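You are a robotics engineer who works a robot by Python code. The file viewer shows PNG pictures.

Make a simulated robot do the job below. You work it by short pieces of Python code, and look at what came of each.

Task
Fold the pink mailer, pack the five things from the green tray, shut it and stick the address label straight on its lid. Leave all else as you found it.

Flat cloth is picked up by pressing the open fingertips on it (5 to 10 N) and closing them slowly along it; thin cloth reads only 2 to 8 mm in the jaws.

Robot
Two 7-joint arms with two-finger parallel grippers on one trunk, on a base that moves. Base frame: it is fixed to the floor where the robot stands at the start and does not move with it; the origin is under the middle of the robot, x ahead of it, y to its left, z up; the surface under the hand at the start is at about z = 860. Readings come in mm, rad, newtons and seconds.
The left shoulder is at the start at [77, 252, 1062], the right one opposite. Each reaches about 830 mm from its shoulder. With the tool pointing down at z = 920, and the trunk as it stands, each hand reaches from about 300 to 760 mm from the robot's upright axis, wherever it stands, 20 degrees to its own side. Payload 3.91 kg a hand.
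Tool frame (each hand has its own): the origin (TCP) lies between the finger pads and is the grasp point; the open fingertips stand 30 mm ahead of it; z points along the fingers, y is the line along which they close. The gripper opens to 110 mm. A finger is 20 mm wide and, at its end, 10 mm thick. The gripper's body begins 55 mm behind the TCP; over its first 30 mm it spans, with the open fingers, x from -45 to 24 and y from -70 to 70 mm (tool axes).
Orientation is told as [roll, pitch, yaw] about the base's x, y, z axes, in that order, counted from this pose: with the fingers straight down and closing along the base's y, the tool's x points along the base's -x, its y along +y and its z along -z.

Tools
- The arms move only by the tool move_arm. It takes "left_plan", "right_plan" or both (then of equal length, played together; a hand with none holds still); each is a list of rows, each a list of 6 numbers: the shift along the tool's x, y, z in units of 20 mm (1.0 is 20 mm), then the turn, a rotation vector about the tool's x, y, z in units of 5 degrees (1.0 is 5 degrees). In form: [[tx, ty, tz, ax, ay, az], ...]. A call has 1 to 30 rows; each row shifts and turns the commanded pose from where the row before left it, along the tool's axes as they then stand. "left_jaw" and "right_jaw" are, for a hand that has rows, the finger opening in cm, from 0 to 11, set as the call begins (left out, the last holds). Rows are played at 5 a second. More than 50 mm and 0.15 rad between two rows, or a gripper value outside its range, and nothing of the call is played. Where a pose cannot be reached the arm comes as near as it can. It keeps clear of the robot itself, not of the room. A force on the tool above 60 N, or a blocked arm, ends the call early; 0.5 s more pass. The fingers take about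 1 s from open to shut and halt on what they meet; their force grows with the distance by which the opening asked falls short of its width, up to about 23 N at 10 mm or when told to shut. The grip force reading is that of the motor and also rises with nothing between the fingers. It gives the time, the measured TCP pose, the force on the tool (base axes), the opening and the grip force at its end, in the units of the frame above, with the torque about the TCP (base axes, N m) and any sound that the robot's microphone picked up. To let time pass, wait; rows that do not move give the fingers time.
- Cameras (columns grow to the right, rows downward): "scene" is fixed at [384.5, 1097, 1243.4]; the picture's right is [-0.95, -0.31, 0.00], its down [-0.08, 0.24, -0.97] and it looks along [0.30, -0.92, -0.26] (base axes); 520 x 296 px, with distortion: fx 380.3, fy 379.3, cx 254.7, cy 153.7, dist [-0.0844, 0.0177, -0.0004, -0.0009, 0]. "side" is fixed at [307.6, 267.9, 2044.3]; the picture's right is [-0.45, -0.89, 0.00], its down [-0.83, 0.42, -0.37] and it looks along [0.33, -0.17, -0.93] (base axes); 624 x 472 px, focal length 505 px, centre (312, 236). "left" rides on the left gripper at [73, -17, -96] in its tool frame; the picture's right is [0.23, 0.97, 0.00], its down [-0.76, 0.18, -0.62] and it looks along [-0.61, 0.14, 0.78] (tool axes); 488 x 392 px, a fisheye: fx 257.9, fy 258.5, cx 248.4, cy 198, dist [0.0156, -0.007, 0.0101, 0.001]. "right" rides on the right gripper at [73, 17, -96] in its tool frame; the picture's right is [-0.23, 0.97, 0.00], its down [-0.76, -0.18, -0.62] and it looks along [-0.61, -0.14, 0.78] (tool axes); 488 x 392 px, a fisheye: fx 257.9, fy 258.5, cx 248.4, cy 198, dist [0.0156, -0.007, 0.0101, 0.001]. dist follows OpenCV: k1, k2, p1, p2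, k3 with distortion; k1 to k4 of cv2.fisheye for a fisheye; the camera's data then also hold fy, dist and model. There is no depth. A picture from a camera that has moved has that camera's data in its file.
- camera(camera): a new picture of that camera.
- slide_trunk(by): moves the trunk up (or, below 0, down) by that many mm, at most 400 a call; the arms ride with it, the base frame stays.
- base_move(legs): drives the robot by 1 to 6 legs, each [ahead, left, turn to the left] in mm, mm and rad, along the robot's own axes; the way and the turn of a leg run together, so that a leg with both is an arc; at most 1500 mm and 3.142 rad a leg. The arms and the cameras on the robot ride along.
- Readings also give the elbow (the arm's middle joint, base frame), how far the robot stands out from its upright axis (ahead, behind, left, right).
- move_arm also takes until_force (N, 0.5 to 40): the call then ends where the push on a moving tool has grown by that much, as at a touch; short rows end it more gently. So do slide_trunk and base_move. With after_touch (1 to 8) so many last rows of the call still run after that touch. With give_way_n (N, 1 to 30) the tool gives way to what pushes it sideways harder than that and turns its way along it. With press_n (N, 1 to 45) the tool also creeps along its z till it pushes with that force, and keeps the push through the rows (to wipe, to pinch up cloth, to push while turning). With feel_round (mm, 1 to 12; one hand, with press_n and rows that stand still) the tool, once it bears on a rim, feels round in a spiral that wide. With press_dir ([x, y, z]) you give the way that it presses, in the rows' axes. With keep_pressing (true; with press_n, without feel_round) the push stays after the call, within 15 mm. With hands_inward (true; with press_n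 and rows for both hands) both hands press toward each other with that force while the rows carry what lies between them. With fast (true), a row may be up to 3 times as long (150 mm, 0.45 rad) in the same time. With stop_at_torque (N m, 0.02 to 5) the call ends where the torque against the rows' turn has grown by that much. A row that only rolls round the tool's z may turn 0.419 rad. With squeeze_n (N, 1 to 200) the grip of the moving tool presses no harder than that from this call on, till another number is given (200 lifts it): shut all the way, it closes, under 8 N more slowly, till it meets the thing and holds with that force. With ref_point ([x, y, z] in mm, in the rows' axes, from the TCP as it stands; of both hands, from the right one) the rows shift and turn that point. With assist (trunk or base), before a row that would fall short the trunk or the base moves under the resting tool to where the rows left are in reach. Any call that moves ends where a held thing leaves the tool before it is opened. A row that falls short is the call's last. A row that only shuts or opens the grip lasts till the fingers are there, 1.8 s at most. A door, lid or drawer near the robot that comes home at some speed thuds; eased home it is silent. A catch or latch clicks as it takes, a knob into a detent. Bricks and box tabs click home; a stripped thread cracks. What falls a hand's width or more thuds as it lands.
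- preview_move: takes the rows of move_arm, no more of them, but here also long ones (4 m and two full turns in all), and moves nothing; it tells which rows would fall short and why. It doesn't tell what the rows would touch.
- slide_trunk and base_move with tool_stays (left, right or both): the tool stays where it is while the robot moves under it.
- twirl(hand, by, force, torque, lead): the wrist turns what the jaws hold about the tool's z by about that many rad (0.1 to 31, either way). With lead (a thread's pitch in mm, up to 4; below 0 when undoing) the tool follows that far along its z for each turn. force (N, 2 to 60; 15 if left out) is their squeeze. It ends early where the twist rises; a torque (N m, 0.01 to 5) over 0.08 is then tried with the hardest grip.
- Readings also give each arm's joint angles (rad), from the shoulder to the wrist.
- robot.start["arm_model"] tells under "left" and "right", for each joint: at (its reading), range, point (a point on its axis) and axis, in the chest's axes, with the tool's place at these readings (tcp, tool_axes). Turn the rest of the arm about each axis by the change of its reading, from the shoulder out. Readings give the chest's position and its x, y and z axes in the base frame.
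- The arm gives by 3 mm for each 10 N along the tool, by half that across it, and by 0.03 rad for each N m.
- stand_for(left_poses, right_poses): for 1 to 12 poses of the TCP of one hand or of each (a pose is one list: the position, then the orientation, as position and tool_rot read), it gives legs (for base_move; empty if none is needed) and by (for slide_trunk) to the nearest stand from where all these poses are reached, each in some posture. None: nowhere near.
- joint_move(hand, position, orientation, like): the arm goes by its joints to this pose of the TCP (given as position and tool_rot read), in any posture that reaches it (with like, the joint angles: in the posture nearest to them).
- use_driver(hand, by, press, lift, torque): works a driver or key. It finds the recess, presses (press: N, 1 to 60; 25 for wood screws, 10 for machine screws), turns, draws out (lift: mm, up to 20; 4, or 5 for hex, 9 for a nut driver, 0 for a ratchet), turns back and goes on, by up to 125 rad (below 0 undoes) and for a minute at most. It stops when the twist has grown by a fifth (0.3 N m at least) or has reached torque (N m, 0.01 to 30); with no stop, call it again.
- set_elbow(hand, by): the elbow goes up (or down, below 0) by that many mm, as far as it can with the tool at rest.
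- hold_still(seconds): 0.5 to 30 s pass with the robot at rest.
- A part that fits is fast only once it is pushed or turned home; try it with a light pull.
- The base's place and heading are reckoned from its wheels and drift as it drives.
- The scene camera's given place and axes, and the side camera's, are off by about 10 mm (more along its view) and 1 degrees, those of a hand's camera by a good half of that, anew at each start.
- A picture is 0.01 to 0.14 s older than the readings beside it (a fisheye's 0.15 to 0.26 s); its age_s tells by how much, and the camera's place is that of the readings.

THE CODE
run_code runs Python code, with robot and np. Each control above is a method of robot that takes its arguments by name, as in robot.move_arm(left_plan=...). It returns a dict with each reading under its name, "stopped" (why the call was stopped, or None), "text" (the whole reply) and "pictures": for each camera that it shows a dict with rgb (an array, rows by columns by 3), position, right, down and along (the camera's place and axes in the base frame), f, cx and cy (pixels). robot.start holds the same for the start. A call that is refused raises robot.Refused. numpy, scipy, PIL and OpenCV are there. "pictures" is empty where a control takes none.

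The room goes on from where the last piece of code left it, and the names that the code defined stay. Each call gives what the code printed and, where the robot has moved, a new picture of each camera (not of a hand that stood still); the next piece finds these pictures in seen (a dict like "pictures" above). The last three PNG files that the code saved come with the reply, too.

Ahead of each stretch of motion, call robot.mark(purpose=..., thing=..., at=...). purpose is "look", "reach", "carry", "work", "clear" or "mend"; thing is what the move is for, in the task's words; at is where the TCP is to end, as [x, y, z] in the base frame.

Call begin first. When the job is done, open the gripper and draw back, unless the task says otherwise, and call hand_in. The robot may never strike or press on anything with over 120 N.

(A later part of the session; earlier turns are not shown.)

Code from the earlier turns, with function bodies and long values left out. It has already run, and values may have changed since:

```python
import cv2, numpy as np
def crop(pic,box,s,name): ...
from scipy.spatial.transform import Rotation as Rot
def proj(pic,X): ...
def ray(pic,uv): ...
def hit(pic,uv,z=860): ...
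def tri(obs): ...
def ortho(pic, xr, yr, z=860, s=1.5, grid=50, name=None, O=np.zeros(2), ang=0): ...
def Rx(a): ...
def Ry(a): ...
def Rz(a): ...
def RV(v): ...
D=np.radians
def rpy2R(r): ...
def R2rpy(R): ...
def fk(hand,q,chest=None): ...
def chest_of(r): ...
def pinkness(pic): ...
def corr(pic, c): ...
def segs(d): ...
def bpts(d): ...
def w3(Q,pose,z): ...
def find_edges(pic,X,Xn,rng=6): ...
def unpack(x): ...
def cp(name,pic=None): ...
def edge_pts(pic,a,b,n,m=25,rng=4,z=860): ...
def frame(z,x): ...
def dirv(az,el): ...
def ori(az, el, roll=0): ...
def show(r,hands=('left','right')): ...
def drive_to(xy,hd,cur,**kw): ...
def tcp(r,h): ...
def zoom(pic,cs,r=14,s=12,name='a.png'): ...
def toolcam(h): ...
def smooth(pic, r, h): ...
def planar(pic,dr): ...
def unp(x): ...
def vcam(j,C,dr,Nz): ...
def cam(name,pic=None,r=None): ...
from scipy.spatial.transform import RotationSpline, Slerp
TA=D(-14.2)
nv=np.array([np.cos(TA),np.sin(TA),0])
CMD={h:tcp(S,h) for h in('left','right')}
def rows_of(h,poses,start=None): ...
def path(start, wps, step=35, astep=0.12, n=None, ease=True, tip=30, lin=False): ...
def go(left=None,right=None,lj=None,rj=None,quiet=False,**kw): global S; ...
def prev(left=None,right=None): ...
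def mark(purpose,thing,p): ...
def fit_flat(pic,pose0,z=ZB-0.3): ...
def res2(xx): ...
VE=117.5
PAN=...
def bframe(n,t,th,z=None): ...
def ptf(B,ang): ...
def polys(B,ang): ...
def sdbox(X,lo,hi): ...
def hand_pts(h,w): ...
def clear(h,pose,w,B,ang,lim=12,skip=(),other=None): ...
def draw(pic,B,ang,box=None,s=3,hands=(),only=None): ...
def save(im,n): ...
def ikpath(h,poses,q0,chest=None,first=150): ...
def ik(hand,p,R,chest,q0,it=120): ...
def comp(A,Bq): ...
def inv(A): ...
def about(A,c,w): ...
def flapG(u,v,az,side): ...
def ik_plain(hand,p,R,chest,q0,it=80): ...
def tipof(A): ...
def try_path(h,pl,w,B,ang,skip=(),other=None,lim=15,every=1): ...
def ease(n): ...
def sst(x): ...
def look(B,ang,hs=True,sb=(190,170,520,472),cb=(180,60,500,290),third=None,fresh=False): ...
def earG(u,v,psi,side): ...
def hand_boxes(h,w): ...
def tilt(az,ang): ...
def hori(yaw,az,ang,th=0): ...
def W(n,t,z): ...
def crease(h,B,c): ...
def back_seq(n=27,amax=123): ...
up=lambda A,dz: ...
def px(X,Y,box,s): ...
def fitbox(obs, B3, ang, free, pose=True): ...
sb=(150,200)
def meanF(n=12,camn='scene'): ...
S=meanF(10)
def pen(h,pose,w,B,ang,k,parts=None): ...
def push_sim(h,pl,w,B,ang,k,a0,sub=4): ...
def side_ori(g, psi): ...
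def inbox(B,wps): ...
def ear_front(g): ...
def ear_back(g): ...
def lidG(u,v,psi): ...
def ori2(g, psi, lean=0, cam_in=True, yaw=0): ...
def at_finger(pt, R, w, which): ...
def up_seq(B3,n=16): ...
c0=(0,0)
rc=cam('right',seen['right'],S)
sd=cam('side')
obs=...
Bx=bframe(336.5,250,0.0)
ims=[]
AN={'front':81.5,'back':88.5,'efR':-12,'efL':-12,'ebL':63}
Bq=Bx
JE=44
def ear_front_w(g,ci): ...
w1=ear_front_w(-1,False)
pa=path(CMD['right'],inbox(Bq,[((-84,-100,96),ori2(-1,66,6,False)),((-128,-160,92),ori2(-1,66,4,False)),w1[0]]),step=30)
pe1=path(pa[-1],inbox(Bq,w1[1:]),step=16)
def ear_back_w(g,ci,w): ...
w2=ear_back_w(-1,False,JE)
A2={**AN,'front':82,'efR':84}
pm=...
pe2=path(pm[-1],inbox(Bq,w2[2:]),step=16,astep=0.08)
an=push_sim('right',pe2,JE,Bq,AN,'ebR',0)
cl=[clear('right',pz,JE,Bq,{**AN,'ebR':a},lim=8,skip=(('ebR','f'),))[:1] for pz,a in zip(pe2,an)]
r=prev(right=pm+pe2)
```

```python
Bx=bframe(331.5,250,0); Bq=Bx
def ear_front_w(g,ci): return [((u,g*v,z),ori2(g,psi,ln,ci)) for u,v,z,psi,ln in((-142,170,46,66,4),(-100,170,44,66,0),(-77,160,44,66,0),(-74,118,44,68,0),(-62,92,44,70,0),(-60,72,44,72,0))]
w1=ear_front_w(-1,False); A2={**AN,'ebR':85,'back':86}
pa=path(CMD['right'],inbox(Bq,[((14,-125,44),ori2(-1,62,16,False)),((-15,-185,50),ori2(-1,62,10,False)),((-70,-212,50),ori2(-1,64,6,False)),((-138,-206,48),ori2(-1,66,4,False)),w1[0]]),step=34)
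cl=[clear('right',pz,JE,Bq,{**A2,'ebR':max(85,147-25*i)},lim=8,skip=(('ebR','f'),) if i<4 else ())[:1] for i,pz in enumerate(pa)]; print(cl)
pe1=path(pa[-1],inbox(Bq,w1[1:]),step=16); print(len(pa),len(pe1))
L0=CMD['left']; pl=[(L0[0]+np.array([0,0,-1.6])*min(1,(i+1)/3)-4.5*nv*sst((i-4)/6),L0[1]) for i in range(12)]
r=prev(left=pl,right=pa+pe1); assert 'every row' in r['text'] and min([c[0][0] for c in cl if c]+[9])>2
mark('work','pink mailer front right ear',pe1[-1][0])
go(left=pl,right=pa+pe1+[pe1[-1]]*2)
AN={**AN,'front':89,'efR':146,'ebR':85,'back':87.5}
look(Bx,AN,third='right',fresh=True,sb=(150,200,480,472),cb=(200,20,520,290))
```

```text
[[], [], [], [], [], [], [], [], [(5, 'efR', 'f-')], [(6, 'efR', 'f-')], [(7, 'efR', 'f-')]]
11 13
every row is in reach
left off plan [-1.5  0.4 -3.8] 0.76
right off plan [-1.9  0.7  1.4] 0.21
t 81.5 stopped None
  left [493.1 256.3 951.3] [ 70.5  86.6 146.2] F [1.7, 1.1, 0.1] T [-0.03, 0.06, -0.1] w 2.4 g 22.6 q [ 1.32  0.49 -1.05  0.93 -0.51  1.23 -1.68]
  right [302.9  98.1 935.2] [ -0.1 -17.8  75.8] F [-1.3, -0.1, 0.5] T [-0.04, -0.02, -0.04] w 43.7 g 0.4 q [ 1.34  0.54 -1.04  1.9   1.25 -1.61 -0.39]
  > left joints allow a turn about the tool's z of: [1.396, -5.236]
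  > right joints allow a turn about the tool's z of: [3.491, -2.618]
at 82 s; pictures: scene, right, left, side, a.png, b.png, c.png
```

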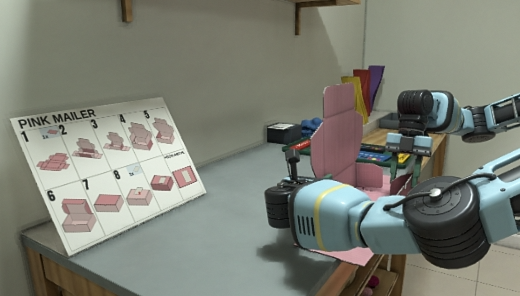

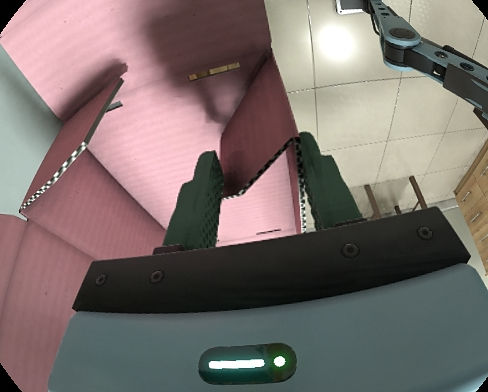

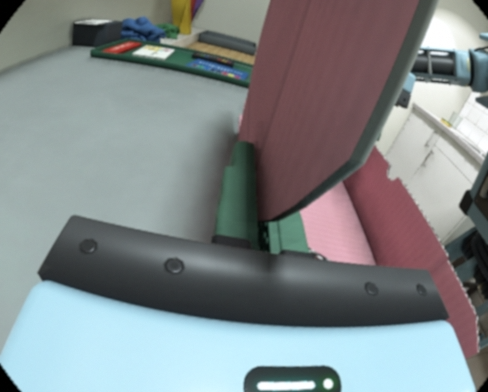

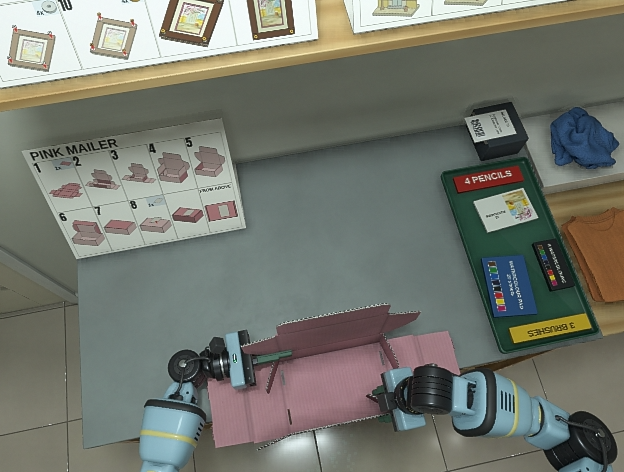

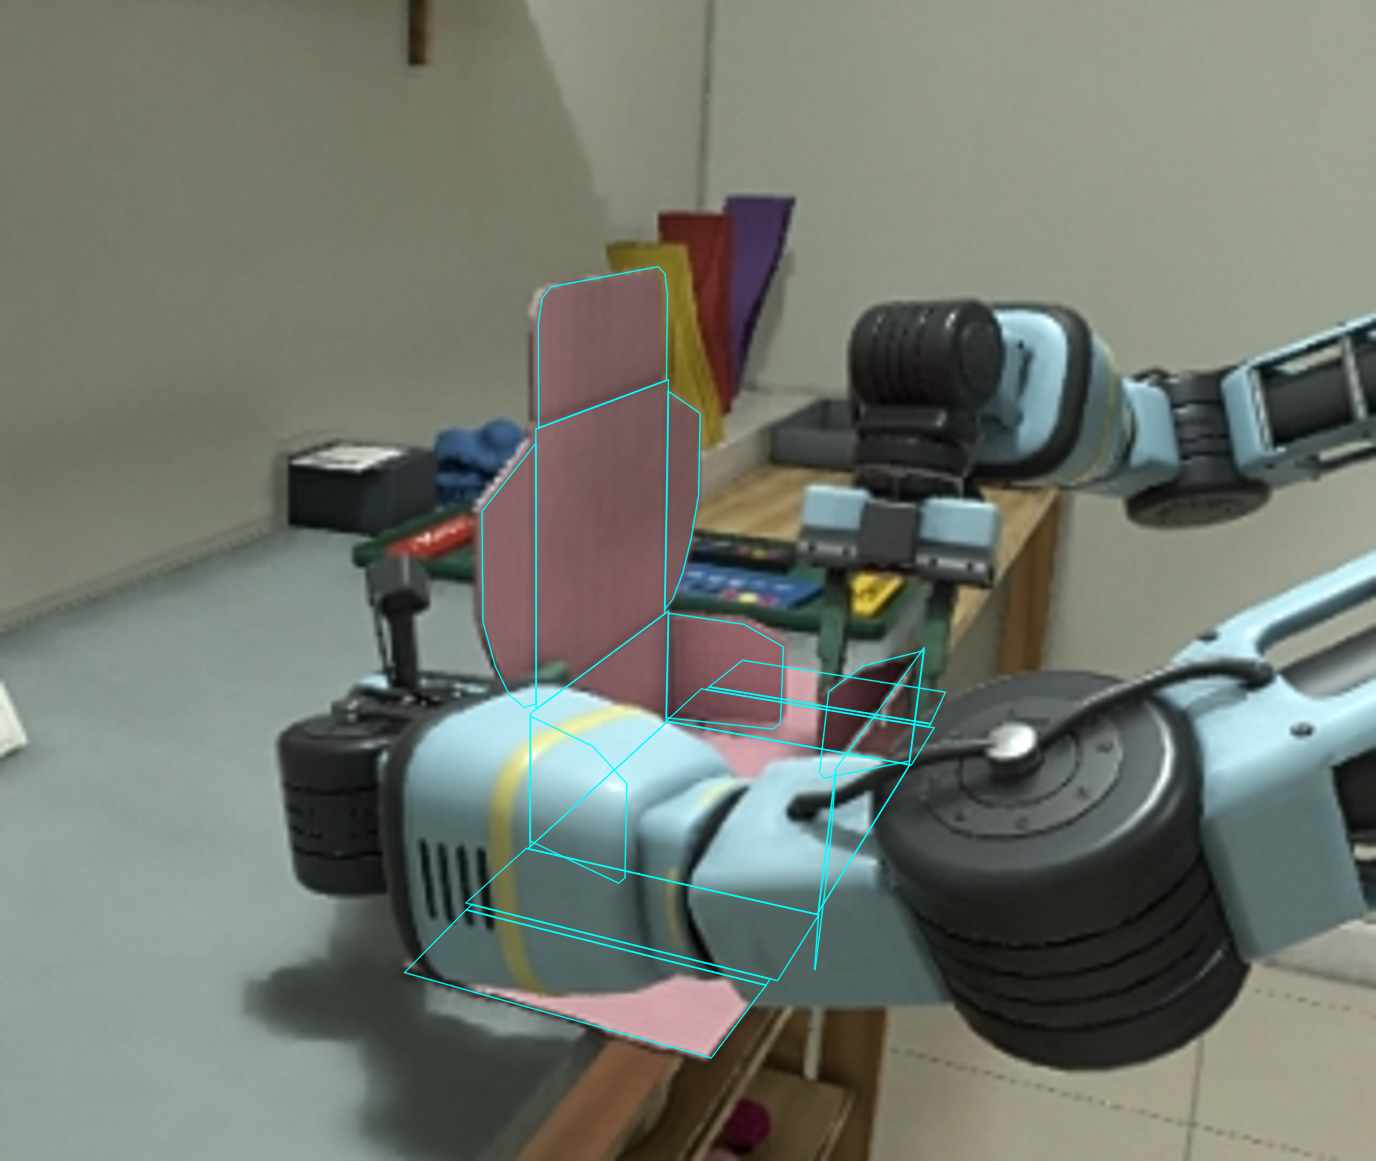

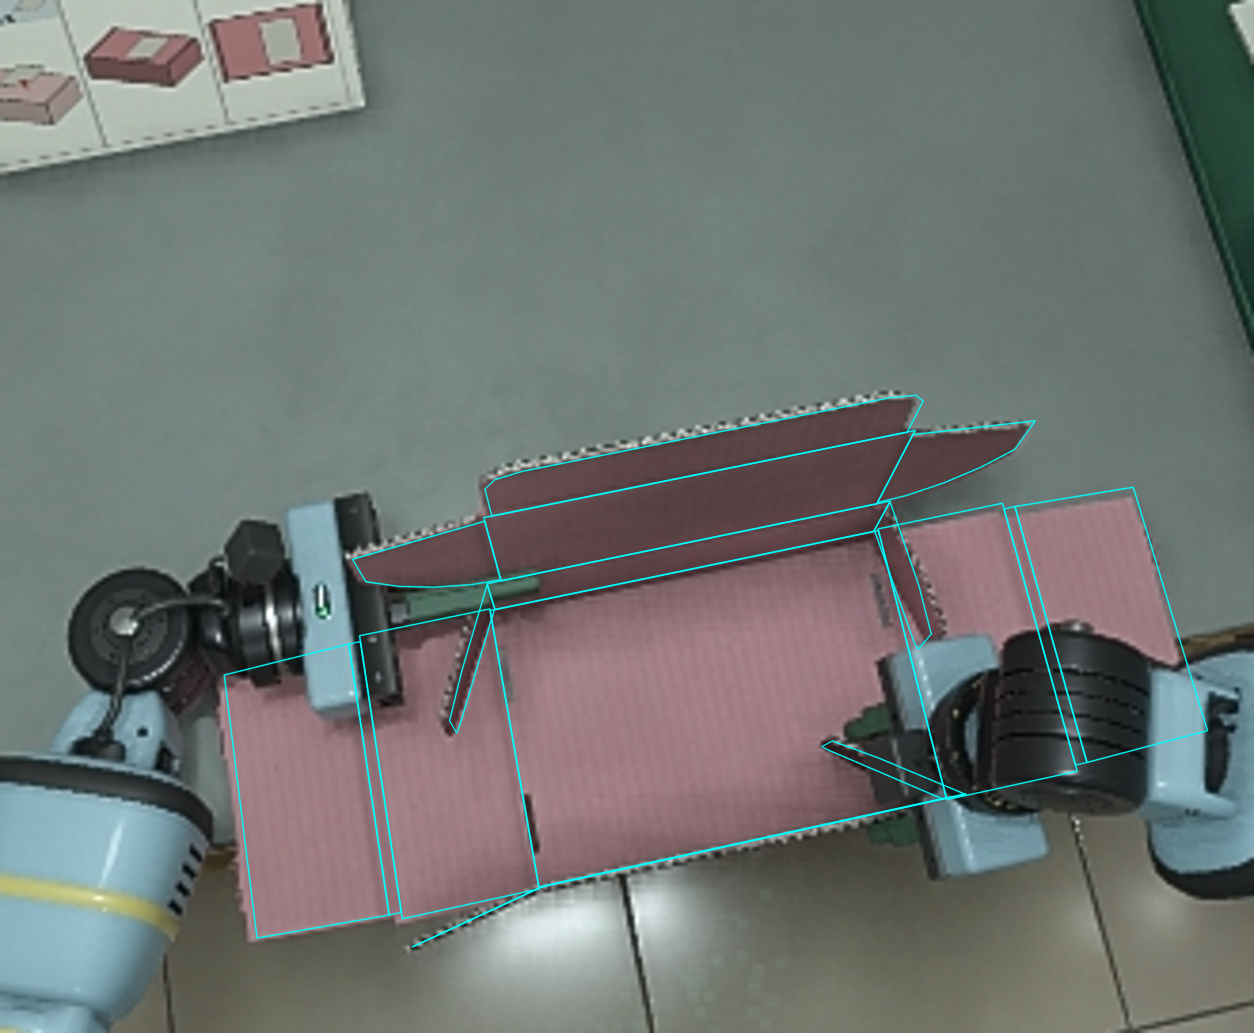

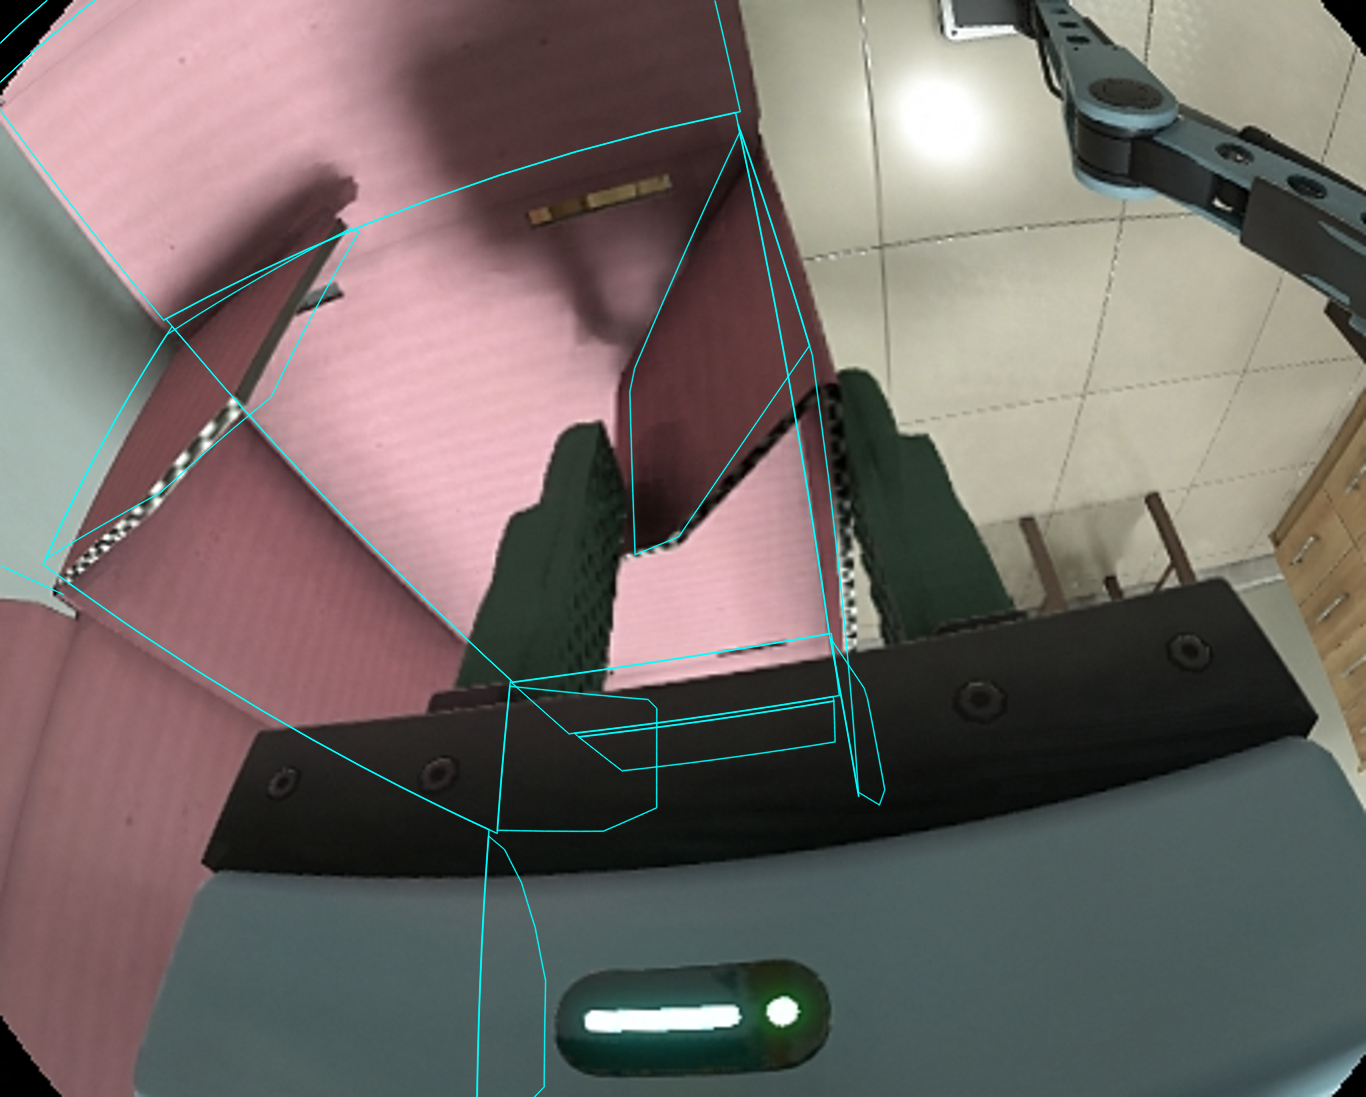

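```python
look(Bx,AN,third='right',fresh=True,sb=(150,200,480,472),cb=(200,20,520,290))
for k,v in PAN.items(): print(k,v)
show(S)
```

```text
bot (None, None, [(-79.0, -120.5), (79.0, -120.5), (79.0, 120.5), (-79.0, 120.5)])
front ('bot', ((-79.0, 0), (-1, 0)), [(-79.0, -117.5), (-157.5, -117.5), (-157.5, 117.5), (-79.0, 117.5)])
back ('bot', ((79.0, 0), (1, 0)), [(79.0, -117.5), (157.0, -117.5), (157.0, 117.5), (79.0, 117.5)])
lid ('back', ((157.0, 0), (1, 0)), [(157.0, -109.5), (311.5, -109.5), (311.5, 109.5), (157.0, 109.5)])
tuck ('lid', ((311.5, 0), (1, 0)), [(311.5, -105.5), (366, -105.5), (379, -100), (384, -87), (384, 87), (379, 100), (366, 105.5), (311.5, 105.5)])
efL ('front', ((0, 117.5), (0, 1)), [(-82.5, 117.5), (-82.5, 188), (-87, 192.5), (-139, 192.5), (-152, 167), (-155.5, 117.5)])
ebL ('back', ((0, 117.5), (0, 1)), [(82.5, 117.5), (82.5, 188), (87, 192.5), (139, 192.5), (152, 167), (155.5, 117.5)])
dustL ('lid', ((0, 109.5), (0, 1)), [(160, 109.5), (163, 126), (176, 146), (197, 164), (224, 178.5), (280.5, 178.5), (304, 109.5)])
outL ('bot', ((0, 120.5), (0, 1)), [(-80, 120.5), (-80, 199.5), (80, 199.5), (80, 120.5)])
spL ('outL', ((0, 199.5), (0, 1)), [(-76.5, 199.5), (-76.5, 206.5), (76.5, 206.5), (76.5, 199.5)])
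inL ('spL', ((0, 206.5), (0, 1)), [(-76.5, 206.5), (-73.5, 281.5), (73.5, 281.5), (76.5, 206.5)])
efR ('front', ((0, -117.5), (0, -1)), [(-82.5, -117.5), (-82.5, -188), (-87, -192.5), (-139, -192.5), (-152, -167), (-155.5, -117.5)])
ebR ('back', ((0, -117.5), (0, -1)), [(82.5, -117.5), (82.5, -188), (87, -192.5), (139, -192.5), (152, -167), (155.5, -117.5)])
dustR ('lid', ((0, -109.5), (0, -1)), [(160, -109.5), (163, -126), (176, -146), (197, -164), (224, -178.5), (280.5, -178.5), (304, -109.5)])
outR ('bot', ((0, -120.5), (0, -1)), [(-80, -120.5), (-80, -199.5), (80, -199.5), (80, -120.5)])
spR ('outR', ((0, -199.5), (0, -1)), [(-76.5, -199.5), (-76.5, -206.5), (76.5, -206.5), (76.5, -199.5)])
inR ('spR', ((0, -206.5), (0, -1)), [(-76.5, -206.5), (-73.5, -281.5), (73.5, -281.5), (76.5, -206.5)])
t 81.5 stopped None
  left [493.1 256.3 951.3] [ 70.5  86.6 146.2] F [1.7, 1.1, 0.1] T [-0.03, 0.06, -0.1] w 2.4 g 22.6 q [ 1.32  0.49 -1.05  0.93 -0.51  1.23 -1.68]
  right [302.9  98.1 935.2] [ -0.1 -17.8  75.8] F [-1.3, -0.1, 0.5] T [-0.04, -0.02, -0.04] w 43.7 g 0.4 q [ 1.34  0.54 -1.04  1.9   1.25 -1.61 -0.39]
  > left joints allow a turn about the tool's z of: [1.396, -5.236]
  > right joints allow a turn about the tool's z of: [3.491, -2.618]
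at 82 s; pictures: a.png, b.png, c.png
```

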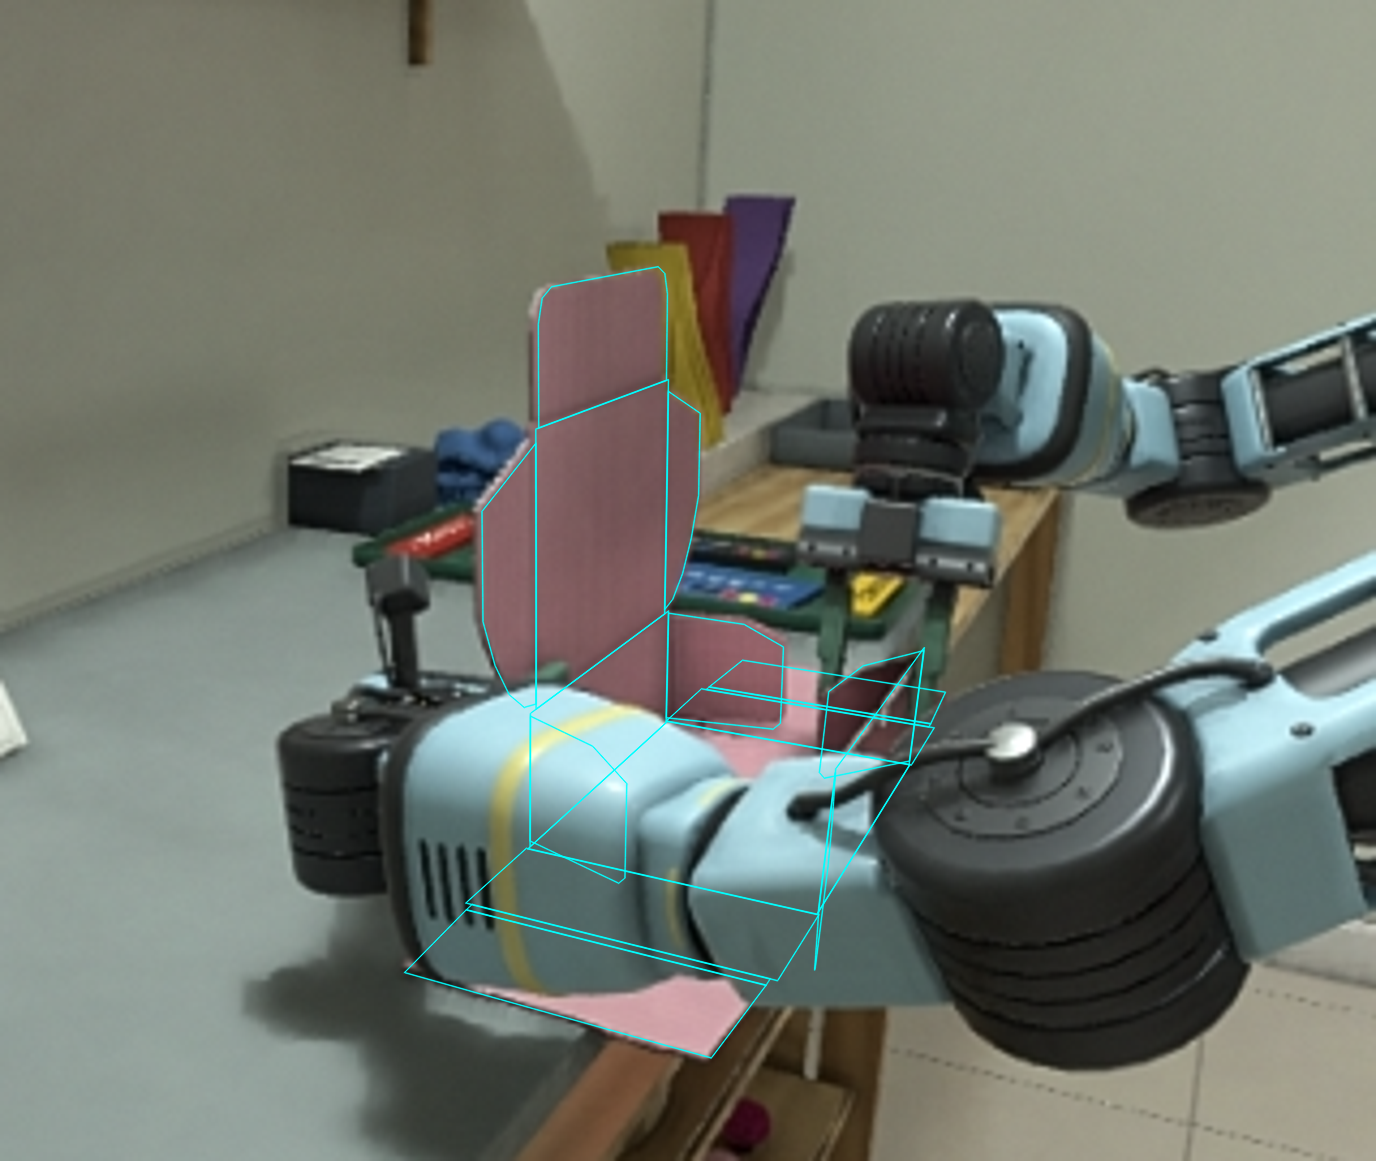

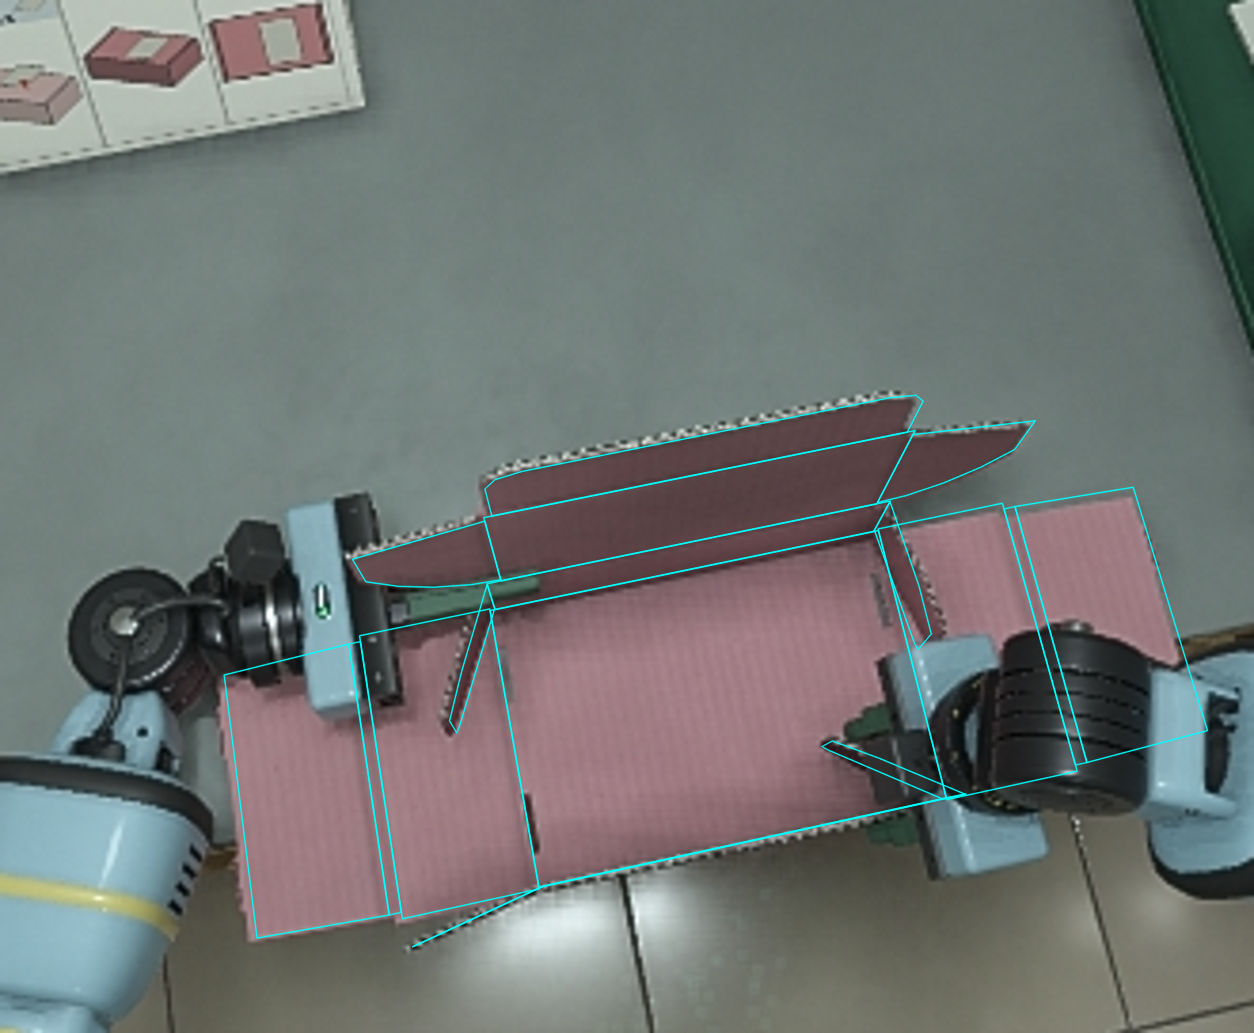

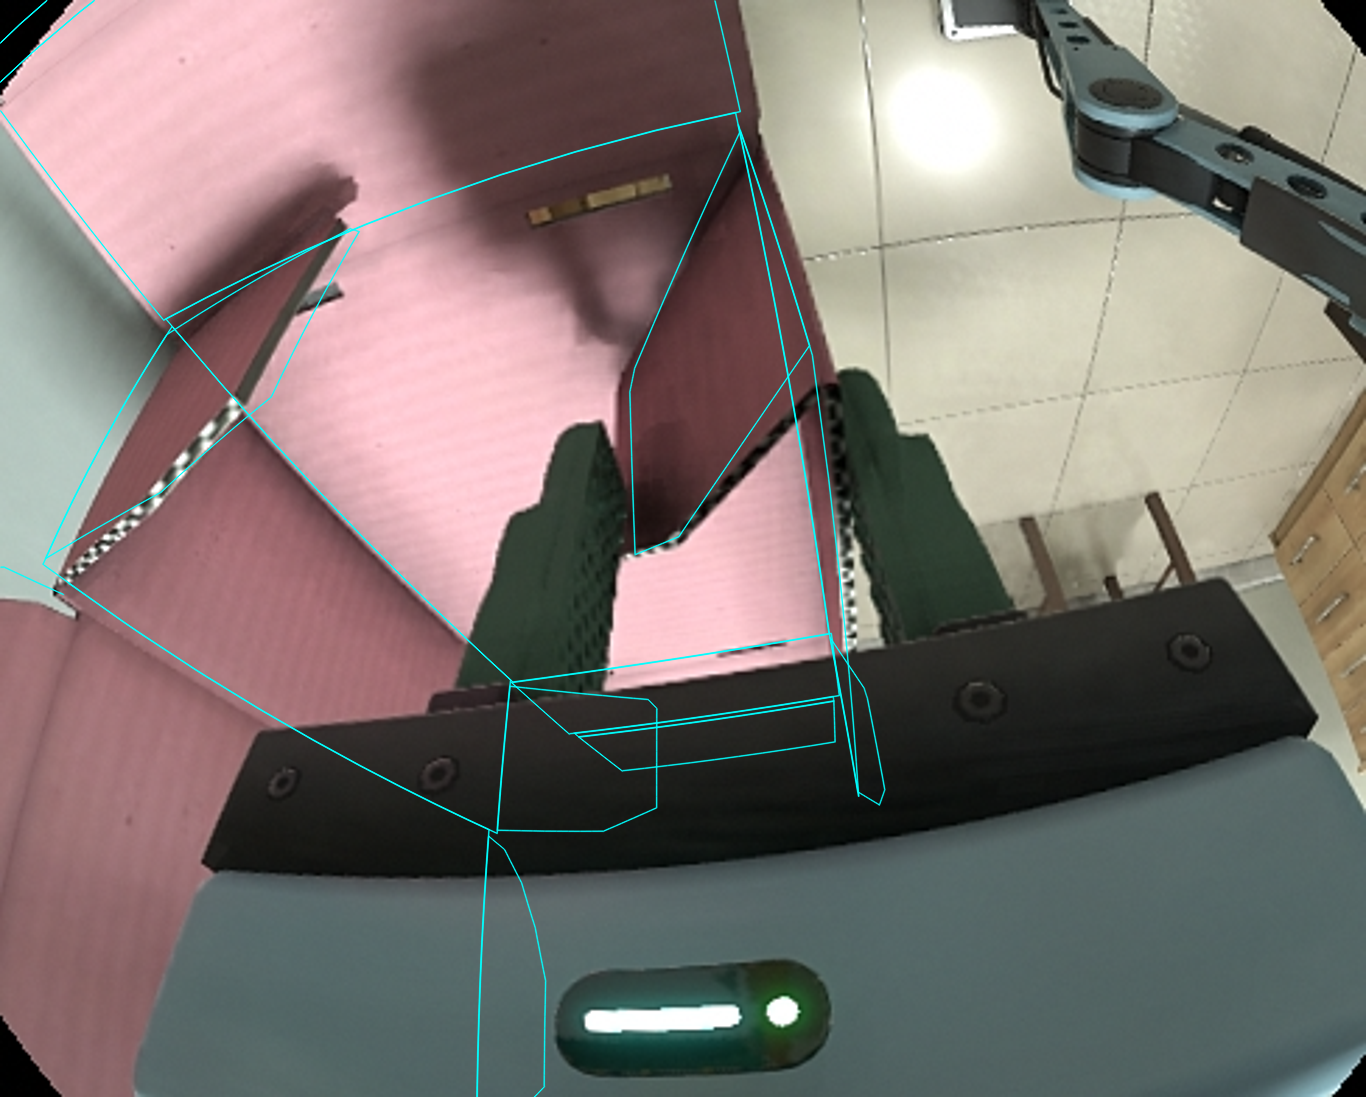

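```python
R0=np.array([[-1,0,0],[0,1,0],[0,0,-1.]])
def ori3(g,th,lean=0): return Rx(D(-g*th))@Ry(D(-lean))@R0
JR=50
def at_in(g,u,v,z,th,ln,w=JR):   # middle of the inner finger's end at (u, g*v, z)
    R=ori3(g,th,ln); return (np.array([u,g*v,z],float)+g*R[:,1]*(w/2+5),R)
def at_out(g,u,v,z,th,ln,w=JR):  # pad edge of the outer finger's end
    R=ori3(g,th,ln); return (np.array([u,g*v,z],float)-g*R[:,1]*(w/2),R)
print(ori3(-1,45,20).round(2))
def slerp(Ra,Rb,f): return Slerp([0,1],Rot.from_matrix([Ra,Rb]))(f).as_matrix()
g=-1
Ra=ori2(-1,72,0,False); Rb=ori3(g,45,20)
w_ret=[((-61,g*110,45),Ra),((-64,g*160,50),slerp(Ra,Rb,0.06)),((-70,g*235,58),slerp(Ra,Rb,0.45)),((-68,g*305,30),slerp(Ra,Rb,0.85)),at_in(g,-52,304,-4,45,20),at_in(g,-50,292,-16,45,20)]
w_lift=[at_in(g,-50,268,-4,45,20),at_in(g,-46,244,30,45,19),at_in(g,-36,226,62,45,17),at_in(g,-22,190,99,45,14)]
pr1=path(CMD['right'],inbox(Bx,w_ret+w_lift),step=26,astep=0.13)
print(len(pr1))
A1={**AN,'efR':84,'front':84}
try_path('right',pr1,JR,Bx,A1,other=('left',CMD['left'],2))
def tray_clear(h,pose,w):
    p,R=pose; m=1e9
    for b,X in hand_pts(h,w).items():
        Q=(p+X@R.T)@Rz(TA); dd=sdbox(Q,(318,-378,850),(800,-120,885)).min()
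        if dd<m: m,bb=dd,b
    return round(float(m)),bb
print([tray_clear('right',q,JR) for q in pr1])
r=prev(right=pr1)
```

```text
[[-0.94  0.    0.34]
 [ 0.24  0.71  0.66]
 [-0.24  0.71 -0.66]]
27
0 [271. 170. 905.] [ 1.5  0.6 -1.2  1.9  1.4 -1.5 -0.4] 0.0 0.54 [(-3, 'front', 'F+'), (-2, 'front', 'f+'), (14, 'efR', 'F+')]
1 [271. 152. 906.] [ 1.6  0.7 -1.3  1.9  1.4 -1.4 -0.4] 0.0 0.59 [(-3, 'front', 'F+'), (-2, 'efR', 'F+'), (-1, 'front', 'f+')]
2 [270. 128. 907.] [ 1.6  0.8 -1.4  1.9  1.5 -1.3 -0.4] 0.0 0.57 [(-6, 'efR', 'f-'), (-2, 'efR', 'F-'), (0, 'efR', 'f+')]
3 [268. 103. 910.] [ 1.6  0.9 -1.4  2.   1.5 -1.3 -0.4] 0.0 0.55 []
4 [267.  83. 912.] [ 1.6  0.9 -1.4  2.   1.6 -1.3 -0.4] 0.0 0.54 []
5 [266.  68. 914.] [ 1.6  1.  -1.3  2.   1.6 -1.2 -0.4] 0.0 0.54 []
6 [264.  54. 916.] [ 1.6  1.  -1.3  2.   1.6 -1.2 -0.3] 0.0 0.54 []
7 [263.  42. 917.] [ 1.5  1.1 -1.3  2.   1.7 -1.2 -0.3] 0.0 0.54 []
8 [262.  30. 919.] [ 1.5  1.1 -1.2  2.   1.7 -1.1 -0.2] 0.0 0.54 []
9 [262.  18. 919.] [ 1.4  1.2 -1.2  2.   1.8 -1.1 -0.2] 0.0 0.54 []
10 [261.   6. 919.] [ 1.4  1.2 -1.2  2.   1.8 -1.1 -0.2] 0.0 0.54 []
11 [261.  -7. 916.] [ 1.3  1.3 -1.1  2.   1.8 -1.  -0.1] 0.0 0.55 []
12 [261. -20. 912.] [ 1.3  1.3 -1.1  2.   1.9 -1.  -0.1] 0.0 0.56 []
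13 [261. -32. 907.] [ 1.2  1.3 -1.1  1.9  1.9 -0.9 -0.1] 0.0 0.57 []
14 [261. -43. 900.] [ 1.1  1.4 -1.   1.9  2.  -0.9 -0. ] 0.0 0.58 []
15 [263. -54. 892.] [ 1.   1.4 -1.   1.9  2.  -0.8  0. ] 0.0 0.6 []
16 [268. -65. 876.] [ 0.9  1.4 -0.9  1.9  2.  -0.7  0. ] 0.0 0.64 []
17 [275. -74. 851.] [ 0.8  1.3 -0.9  1.8  2.1 -0.7  0. ] 0.0 0.71 []
18 [281. -71. 829.] [ 0.8  1.3 -0.8  1.8  2.  -0.7  0.1] 0.0 0.75 []
19 [281. -49. 829.] [ 0.8  1.2 -0.8  1.8  1.9 -0.7  0.2] 0.0 0.7 [(0, 'inR', 'f+'), (9, 'inR', 'F+')]
20 [282. -31. 844.] [ 0.8  1.2 -0.8  1.9  1.8 -0.7  0.3] 0.0 0.65 [(-1, 'inR', 'f+'), (14, 'inR', 'F+')]
21 [285. -18. 865.] [ 0.8  1.2 -0.8  1.9  1.8 -0.7  0.4] 0.0 0.6 [(12, 'inR', 'f-')]
22 [290.  -7. 885.] [ 0.8  1.2 -0.7  1.9  1.7 -0.8  0.5] 0.0 0.58 [(-2, 'inR', 'f-'), (12, 'table', 'f-')]
23 [296.   5. 905.] [ 0.9  1.2 -0.7  1.9  1.7 -0.9  0.5] 0.0 0.58 []
24 [303.  20. 922.] [ 1.   1.1 -0.7  1.9  1.7 -1.   0.6] 0.0 0.58 []
25 [307.  32. 934.] [ 1.   1.1 -0.7  1.9  1.7 -1.   0.6] 0.0 0.58 []
26 [310.  39. 939.] [ 1.   1.1 -0.7  1.9  1.7 -1.   0.7] 0.0 0.58 []
[(192, 'cam'), (178, 'cam'), (160, 'cam'), (144, 'cam'), (134, 'cam'), (131, 'cam'), (128, 'body'), (111, 'body'), (96, 'body'), (85, 'body'), (76, 'body'), (72, 'body'), (68, 'body'), (61, 'body'), (52, 'F-'), (46, 'body'), (38, 'body'), (32, 'blk'), (26, 'blk'), (25, 'blk'), (25, 'blk'), (33, 'body'), (30, 'body'), (40, 'body'), (58, 'body'), (74, 'body'), (82, 'body')]
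every row is in reach
at 82 s; pictures: scene, side
```

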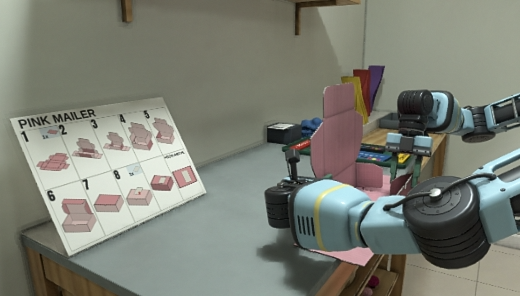

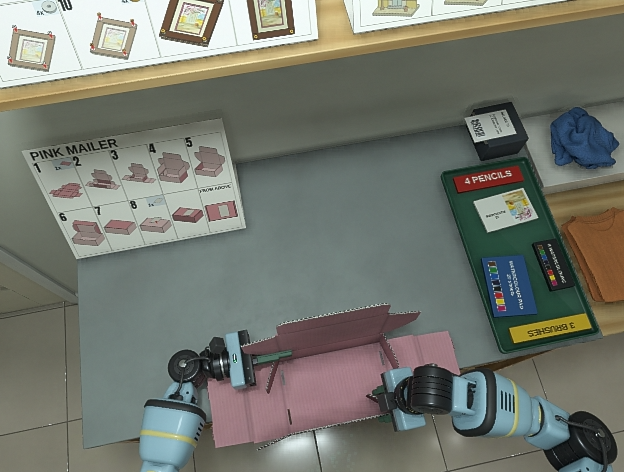

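```python
w_ret=[((-59,g*110,45),Ra),((-62,g*160,50),slerp(Ra,Rb,0.06)),((-70,g*235,58),slerp(Ra,Rb,0.45)),((-68,g*305,30),slerp(Ra,Rb,0.85)),at_in(g,-54,304,-2,45,20),at_in(g,-52,294,-15,45,20)]
pr1=path(CMD['right'],inbox(Bx,w_ret),step=28,astep=0.135)
mark('reach','right side wall of the pink mailer',pr1[-1][0])
go(right=pr1,rj=JR)
AN.update(efR=84,front=83)
look(Bx,AN,third='right',fresh=True,sb=(150,200,480,472),cb=(200,20,520,290))
```

```text
right off plan [-2.9  0.5 -0.1] 0.27
t 85.7 stopped None
  right [ 237.4 -147.4  844.9] [ 46.9 -14.1 -28.4] F [0.4, 0.3, -0.7] T [0.0, 0.03, -0.02] w 49.7 g 0.1 q [ 0.62  1.23 -0.65  1.78  1.92 -0.73  0.12]
  > right joints allow a turn about the tool's z of: [2.967, -3.142]
at 86 s; pictures: scene, right, side, a.png, b.png, c.png
```

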